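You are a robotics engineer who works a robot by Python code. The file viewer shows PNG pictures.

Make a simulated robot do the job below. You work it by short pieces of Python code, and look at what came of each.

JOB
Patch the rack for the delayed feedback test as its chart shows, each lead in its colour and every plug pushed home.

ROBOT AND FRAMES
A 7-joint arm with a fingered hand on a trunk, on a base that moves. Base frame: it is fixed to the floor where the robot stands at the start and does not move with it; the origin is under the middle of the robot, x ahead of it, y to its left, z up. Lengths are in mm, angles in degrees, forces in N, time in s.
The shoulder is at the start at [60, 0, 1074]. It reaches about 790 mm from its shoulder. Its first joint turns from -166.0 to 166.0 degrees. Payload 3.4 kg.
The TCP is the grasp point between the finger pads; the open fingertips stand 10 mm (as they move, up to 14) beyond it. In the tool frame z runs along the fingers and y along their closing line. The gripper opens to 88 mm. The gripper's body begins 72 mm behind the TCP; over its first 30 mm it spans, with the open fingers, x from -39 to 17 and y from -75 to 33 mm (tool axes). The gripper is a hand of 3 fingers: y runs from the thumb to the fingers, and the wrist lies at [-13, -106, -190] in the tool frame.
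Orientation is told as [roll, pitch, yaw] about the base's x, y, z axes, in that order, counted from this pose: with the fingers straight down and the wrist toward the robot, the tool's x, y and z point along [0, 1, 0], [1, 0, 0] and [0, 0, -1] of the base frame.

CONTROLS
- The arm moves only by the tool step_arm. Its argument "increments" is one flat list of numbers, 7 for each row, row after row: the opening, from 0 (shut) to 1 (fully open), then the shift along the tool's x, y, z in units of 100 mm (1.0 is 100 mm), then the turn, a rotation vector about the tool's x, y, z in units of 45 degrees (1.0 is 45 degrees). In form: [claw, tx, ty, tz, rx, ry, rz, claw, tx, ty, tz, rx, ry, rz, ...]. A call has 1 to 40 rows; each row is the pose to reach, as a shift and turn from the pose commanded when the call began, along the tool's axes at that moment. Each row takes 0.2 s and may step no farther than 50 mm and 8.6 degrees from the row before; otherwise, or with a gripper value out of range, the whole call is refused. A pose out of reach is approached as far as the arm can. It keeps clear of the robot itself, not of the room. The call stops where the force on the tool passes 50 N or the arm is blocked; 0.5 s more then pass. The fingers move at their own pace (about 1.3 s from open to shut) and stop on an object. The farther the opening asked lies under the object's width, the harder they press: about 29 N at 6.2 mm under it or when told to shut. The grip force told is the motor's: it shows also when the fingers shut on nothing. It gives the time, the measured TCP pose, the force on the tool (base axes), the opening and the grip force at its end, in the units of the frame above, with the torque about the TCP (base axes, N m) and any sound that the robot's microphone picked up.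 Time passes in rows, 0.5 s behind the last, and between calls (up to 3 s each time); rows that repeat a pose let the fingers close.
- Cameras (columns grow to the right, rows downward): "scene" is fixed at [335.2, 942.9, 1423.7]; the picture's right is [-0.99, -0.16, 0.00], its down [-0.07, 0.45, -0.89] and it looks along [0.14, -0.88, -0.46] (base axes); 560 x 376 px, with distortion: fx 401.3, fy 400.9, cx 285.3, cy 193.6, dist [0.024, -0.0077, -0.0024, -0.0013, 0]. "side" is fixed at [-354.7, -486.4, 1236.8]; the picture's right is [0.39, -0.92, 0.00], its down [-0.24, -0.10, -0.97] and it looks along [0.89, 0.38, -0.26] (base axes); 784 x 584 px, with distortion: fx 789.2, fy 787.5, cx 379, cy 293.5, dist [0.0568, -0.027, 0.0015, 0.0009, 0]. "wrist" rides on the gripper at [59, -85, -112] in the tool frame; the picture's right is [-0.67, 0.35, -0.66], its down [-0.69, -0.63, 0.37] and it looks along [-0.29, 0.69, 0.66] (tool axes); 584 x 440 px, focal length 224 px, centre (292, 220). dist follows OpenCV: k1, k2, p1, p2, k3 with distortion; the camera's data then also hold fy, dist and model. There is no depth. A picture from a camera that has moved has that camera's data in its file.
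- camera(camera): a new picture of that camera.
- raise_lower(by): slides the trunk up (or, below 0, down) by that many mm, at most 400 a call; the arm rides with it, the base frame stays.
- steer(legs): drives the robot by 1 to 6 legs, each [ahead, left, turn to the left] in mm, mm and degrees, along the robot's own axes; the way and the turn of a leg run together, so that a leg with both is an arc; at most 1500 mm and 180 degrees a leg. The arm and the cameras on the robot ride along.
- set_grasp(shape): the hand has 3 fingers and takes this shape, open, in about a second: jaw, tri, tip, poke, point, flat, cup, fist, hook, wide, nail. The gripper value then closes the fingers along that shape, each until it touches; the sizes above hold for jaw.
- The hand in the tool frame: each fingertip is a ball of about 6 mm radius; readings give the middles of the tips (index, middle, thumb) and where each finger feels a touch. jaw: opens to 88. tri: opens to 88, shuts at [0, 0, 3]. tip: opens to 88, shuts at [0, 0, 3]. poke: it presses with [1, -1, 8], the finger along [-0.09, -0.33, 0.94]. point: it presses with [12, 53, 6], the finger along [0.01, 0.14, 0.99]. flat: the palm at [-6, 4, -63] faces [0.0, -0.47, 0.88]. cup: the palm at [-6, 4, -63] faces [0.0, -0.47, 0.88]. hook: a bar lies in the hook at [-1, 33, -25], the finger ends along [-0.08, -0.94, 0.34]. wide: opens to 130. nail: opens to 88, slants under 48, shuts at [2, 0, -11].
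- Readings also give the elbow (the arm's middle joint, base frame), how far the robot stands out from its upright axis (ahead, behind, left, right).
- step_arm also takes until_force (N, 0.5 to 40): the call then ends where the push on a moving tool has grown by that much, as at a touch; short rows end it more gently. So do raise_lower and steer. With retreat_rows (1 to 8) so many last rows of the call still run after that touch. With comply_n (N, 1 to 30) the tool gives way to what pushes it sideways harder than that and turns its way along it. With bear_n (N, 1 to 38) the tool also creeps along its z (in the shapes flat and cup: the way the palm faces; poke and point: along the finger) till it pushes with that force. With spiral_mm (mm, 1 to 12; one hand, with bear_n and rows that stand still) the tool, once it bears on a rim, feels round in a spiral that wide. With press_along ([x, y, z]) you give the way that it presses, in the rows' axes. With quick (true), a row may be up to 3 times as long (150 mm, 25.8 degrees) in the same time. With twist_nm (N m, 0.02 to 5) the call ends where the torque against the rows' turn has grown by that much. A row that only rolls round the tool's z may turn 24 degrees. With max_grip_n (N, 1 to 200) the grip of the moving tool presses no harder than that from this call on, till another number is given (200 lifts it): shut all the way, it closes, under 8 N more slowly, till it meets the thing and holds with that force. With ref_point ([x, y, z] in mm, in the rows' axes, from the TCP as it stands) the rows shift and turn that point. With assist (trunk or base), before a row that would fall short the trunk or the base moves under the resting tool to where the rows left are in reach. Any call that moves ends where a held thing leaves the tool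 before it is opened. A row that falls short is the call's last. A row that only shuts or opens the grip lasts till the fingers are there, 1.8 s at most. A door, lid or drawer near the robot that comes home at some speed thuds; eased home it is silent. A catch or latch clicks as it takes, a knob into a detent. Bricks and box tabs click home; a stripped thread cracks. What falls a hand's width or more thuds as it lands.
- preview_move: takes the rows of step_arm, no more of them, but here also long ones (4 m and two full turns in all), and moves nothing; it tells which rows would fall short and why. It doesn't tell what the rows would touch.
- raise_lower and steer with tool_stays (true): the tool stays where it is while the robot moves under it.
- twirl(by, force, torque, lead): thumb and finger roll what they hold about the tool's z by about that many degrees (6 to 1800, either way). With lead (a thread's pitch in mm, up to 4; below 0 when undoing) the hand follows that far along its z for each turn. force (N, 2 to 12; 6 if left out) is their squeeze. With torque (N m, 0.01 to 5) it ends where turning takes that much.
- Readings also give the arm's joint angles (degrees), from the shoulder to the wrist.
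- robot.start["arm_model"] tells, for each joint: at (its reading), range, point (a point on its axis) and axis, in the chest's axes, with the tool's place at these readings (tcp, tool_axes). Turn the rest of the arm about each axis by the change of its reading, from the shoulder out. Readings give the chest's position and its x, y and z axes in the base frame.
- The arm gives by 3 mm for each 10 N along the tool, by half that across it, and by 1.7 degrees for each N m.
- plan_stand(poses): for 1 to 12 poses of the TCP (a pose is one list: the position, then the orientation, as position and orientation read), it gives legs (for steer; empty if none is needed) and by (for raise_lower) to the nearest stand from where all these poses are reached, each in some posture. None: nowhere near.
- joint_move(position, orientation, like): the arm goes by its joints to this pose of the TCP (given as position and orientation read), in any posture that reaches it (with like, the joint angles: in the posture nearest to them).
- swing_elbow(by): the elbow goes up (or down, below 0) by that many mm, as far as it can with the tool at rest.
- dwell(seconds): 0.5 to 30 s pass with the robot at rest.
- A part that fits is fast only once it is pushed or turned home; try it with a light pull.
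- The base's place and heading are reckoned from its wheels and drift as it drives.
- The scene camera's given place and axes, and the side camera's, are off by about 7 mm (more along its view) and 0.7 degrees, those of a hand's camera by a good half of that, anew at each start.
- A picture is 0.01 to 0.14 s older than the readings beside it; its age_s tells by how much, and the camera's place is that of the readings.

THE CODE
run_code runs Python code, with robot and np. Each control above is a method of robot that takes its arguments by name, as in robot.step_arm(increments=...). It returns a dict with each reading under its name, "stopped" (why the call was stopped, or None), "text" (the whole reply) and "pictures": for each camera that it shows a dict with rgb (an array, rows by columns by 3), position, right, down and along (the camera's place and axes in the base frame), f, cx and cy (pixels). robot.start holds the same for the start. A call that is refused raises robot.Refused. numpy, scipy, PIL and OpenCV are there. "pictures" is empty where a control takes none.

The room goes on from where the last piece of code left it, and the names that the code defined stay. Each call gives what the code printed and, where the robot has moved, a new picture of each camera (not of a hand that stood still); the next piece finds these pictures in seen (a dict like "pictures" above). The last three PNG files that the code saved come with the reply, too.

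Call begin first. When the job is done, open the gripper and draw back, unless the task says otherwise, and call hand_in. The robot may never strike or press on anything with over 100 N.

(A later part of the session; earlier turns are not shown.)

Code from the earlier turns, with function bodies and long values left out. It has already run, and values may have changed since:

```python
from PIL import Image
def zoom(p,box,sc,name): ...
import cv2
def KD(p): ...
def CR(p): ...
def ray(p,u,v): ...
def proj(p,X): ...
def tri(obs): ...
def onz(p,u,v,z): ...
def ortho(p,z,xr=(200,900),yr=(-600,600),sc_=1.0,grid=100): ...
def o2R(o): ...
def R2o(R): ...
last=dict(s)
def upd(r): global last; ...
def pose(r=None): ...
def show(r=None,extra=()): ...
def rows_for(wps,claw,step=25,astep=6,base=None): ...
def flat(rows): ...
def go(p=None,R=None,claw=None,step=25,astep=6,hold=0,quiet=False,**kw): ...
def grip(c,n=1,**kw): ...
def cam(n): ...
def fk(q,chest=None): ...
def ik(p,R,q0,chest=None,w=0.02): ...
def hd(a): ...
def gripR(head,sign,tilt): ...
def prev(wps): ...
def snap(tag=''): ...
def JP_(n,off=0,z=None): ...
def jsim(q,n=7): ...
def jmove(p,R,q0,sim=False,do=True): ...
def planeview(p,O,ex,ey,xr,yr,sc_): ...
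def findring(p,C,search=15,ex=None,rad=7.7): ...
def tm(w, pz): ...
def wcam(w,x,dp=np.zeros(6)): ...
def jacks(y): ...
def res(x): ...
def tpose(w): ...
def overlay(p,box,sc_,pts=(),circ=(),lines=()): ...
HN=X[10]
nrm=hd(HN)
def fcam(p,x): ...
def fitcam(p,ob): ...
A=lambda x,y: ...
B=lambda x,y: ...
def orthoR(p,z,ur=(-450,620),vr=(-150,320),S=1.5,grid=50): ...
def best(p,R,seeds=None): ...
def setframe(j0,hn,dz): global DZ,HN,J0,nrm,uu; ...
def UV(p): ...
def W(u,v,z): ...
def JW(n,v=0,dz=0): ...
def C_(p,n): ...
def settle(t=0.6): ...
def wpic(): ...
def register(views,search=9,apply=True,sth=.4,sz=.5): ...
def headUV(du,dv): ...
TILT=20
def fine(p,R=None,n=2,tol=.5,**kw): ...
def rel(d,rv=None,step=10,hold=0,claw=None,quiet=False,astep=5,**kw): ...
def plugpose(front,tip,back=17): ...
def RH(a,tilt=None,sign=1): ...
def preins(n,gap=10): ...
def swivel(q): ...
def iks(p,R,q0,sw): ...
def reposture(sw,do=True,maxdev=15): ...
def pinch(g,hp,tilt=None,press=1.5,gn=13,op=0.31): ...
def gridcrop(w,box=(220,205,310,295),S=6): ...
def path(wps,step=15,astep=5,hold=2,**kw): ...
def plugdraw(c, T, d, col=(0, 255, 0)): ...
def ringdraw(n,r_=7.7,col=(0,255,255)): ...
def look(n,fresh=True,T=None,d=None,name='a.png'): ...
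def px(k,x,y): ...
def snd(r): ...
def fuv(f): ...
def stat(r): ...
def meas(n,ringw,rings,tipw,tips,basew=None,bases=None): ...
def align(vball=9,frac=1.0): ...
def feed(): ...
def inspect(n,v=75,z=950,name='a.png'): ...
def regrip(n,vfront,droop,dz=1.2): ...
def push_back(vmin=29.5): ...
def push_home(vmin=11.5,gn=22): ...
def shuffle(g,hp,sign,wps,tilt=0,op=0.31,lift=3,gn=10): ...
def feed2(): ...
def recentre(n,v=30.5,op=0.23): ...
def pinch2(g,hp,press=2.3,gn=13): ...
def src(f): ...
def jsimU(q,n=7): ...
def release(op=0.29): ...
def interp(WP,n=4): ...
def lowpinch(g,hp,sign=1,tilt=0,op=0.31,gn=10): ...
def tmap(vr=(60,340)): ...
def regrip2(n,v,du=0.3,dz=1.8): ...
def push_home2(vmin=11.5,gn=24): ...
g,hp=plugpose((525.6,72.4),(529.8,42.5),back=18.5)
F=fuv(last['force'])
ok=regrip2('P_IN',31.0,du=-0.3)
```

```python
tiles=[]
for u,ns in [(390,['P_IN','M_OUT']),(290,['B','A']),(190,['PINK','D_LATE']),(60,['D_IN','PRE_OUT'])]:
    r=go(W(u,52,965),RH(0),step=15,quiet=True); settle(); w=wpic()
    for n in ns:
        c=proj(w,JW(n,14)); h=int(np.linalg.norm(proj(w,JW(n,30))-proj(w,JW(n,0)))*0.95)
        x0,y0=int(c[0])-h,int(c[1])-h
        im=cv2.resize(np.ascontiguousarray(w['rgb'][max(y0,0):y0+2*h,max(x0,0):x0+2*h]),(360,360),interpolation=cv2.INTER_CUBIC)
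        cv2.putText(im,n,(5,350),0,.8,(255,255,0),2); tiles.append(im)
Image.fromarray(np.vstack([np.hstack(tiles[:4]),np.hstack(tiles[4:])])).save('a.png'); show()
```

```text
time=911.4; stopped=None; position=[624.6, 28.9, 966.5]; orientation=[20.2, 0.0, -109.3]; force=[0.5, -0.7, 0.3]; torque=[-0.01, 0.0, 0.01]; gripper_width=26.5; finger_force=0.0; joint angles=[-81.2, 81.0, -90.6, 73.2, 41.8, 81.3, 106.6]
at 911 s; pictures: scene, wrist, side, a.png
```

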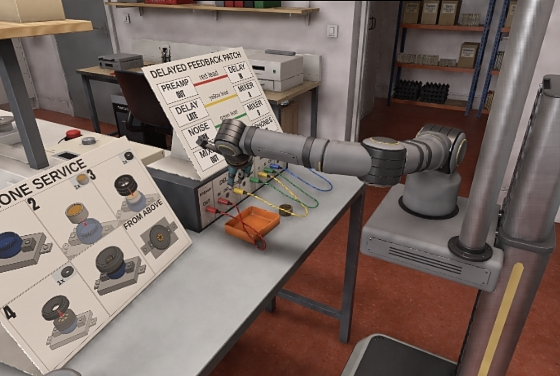

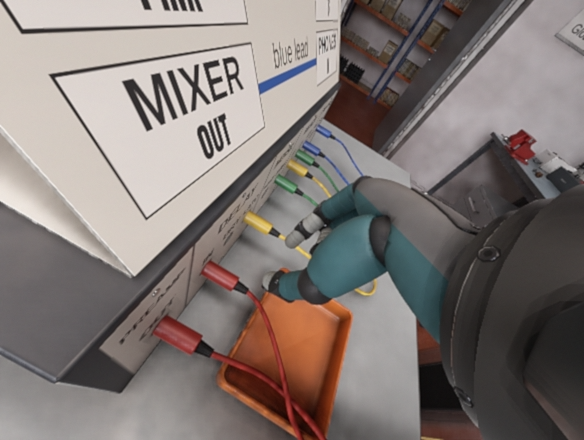

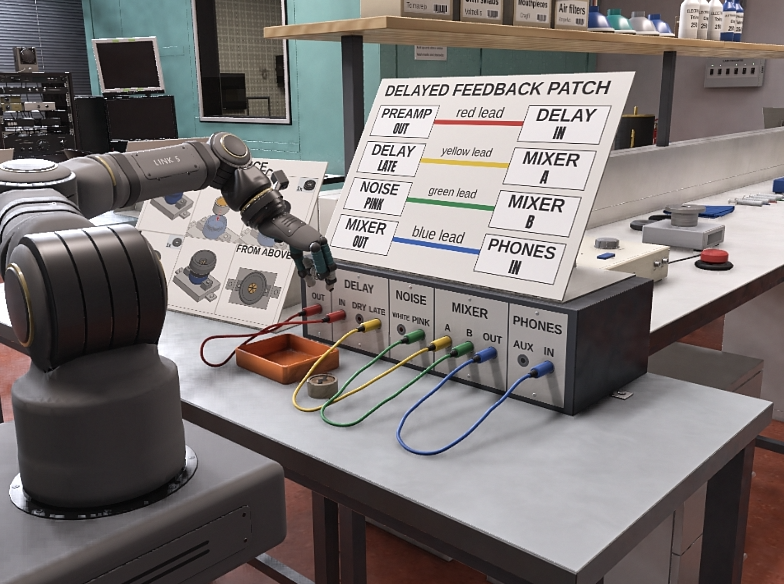

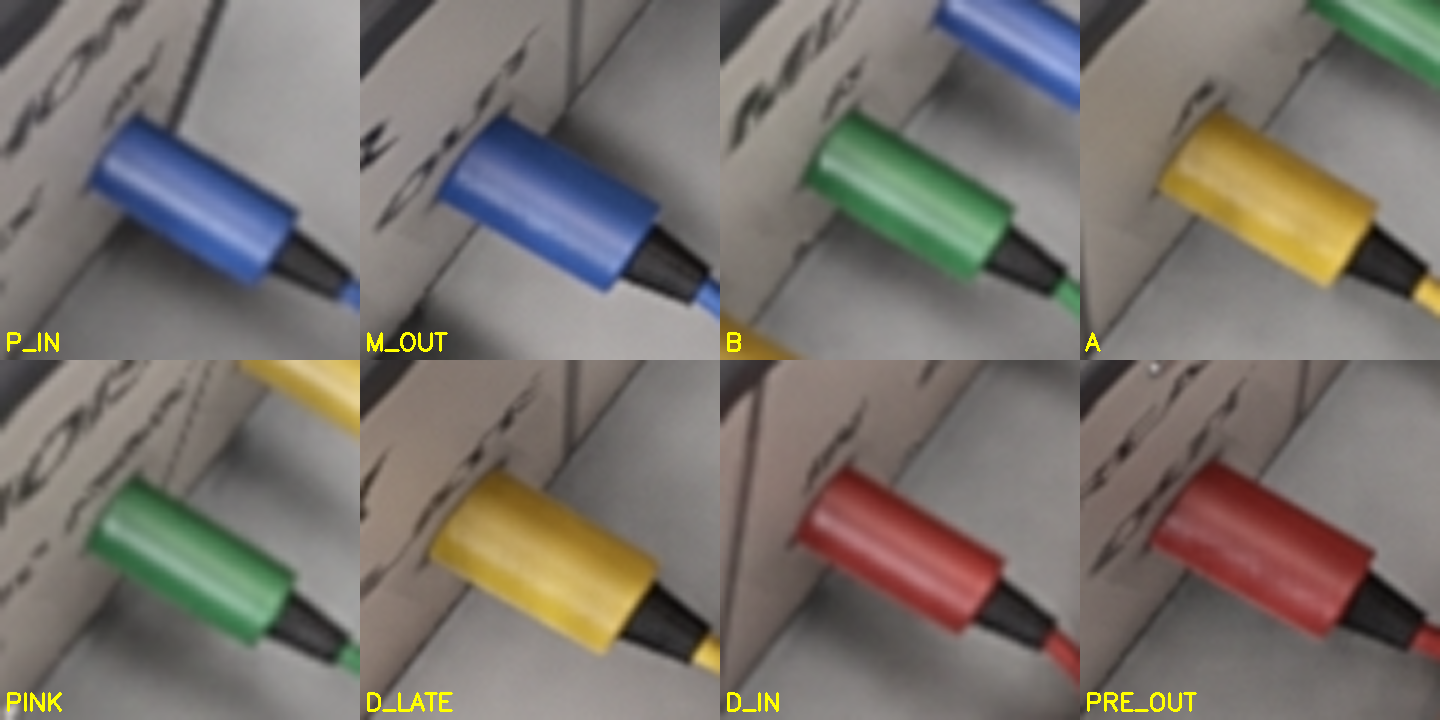

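```python
r=go(W(90,130,1060),RH(0),step=18)
r=go(W(60,220,1130),RH(0,10),step=18); grip(1.0,3); settle(1.0); show()
s=cam('side'); sc=cam('scene'); s0=robot.start['pictures']['side']['rgb']; sc0=robot.start['pictures']['scene']['rgb']
def up(a,k): return cv2.resize(np.ascontiguousarray(a),None,fx=k,fy=k,interpolation=cv2.INTER_CUBIC)
Image.fromarray(np.vstack([up(s0[230:480,100:700],2),up(s['rgb'][230:480,100:700],2)])).save('a.png')
Image.fromarray(np.hstack([up(sc0[30:376,0:380],2),up(sc['rgb'][30:376,0:380],2)])).save('b.png')
```

```text
time=913.2; stopped=None; position=[538.2, 27.0, 1059.1]; orientation=[20.3, 0.0, -109.5]; force=[-0.4, -0.8, -0.1]; torque=[0.02, 0.01, -0.01]; gripper_width=26.5; finger_force=0.1; joint angles=[-98.7, 74.2, -103.7, 93.0, 35.4, 84.9, 96.4]
time=915.0; stopped=None; position=[465.9, 88.1, 1129.8]; orientation=[10.0, 0.1, -109.2]; force=[0.6, -0.1, -0.3]; torque=[0.0, 0.0, -0.01]; gripper_width=26.5; finger_force=0.1; joint angles=[-106.1, 66.0, -110.1, 85.0, 26.6, 105.6, 93.0]
time=921.7; stopped=None; position=[466.0, 87.9, 1129.6]; orientation=[9.9, 0.1, -109.3]; force=[0.4, -0.3, 0.7]; torque=[-0.01, 0.01, 0.0]; gripper_width=76.6; finger_force=0.0; joint angles=[-106.1, 66.0, -110.0, 85.0, 26.6, 105.6, 93.0]
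at 922 s; pictures: scene, wrist, side, a.png, b.png
```

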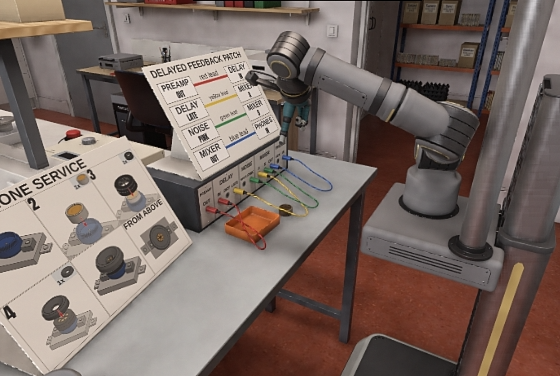

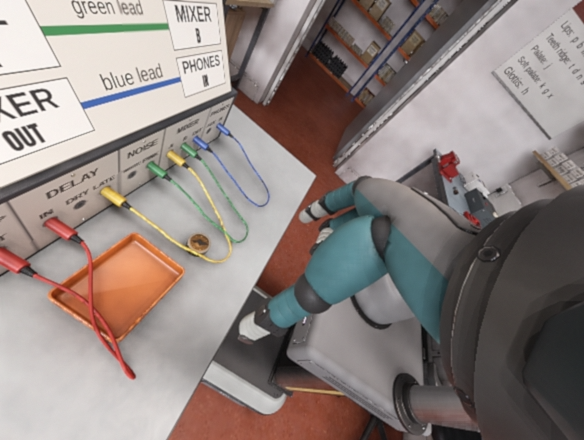

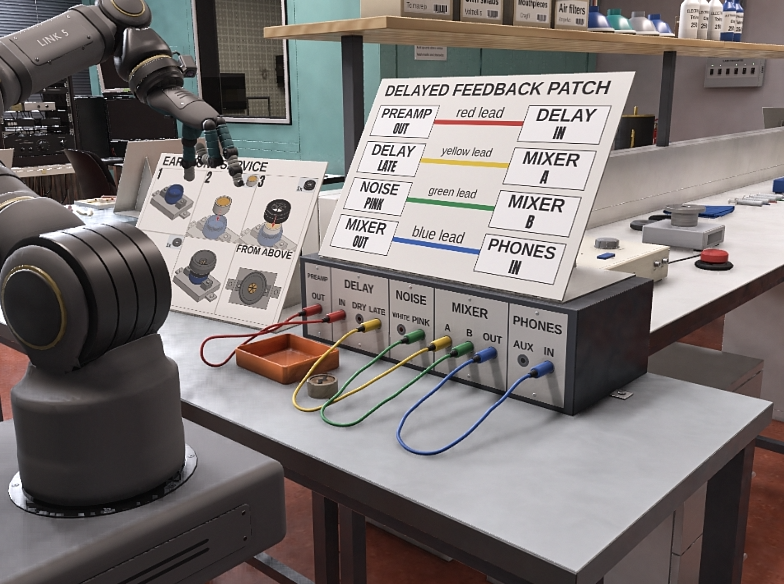

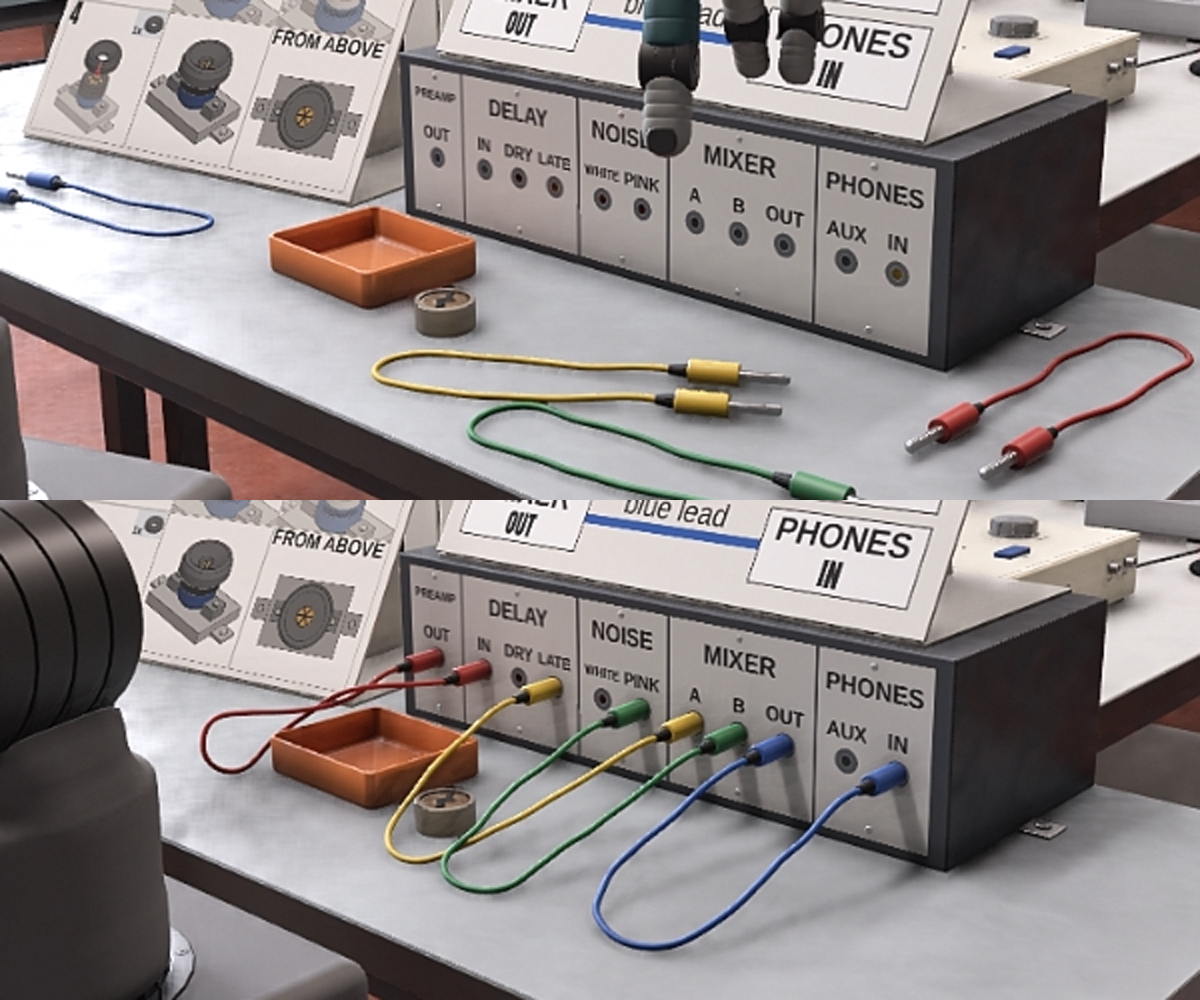

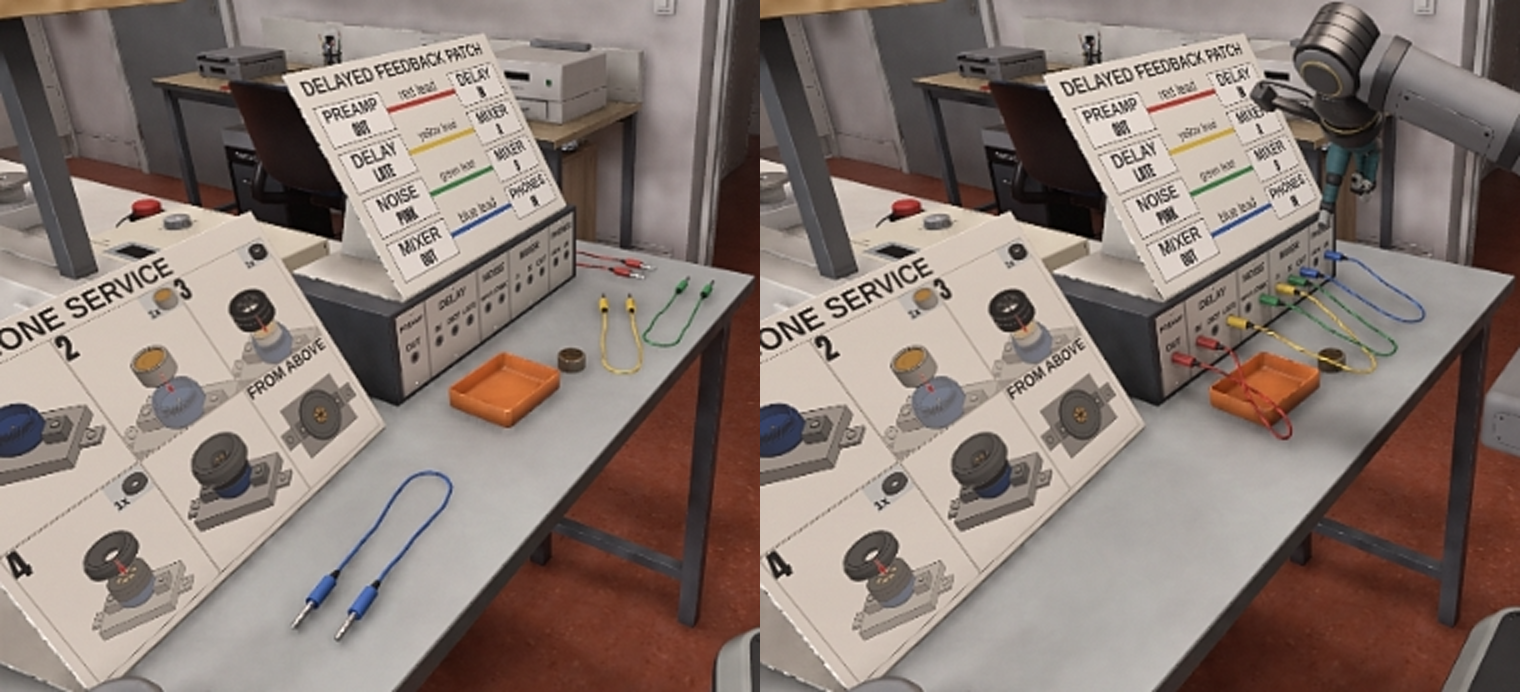

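Request:
hand_in()

```text
Handed in.
```

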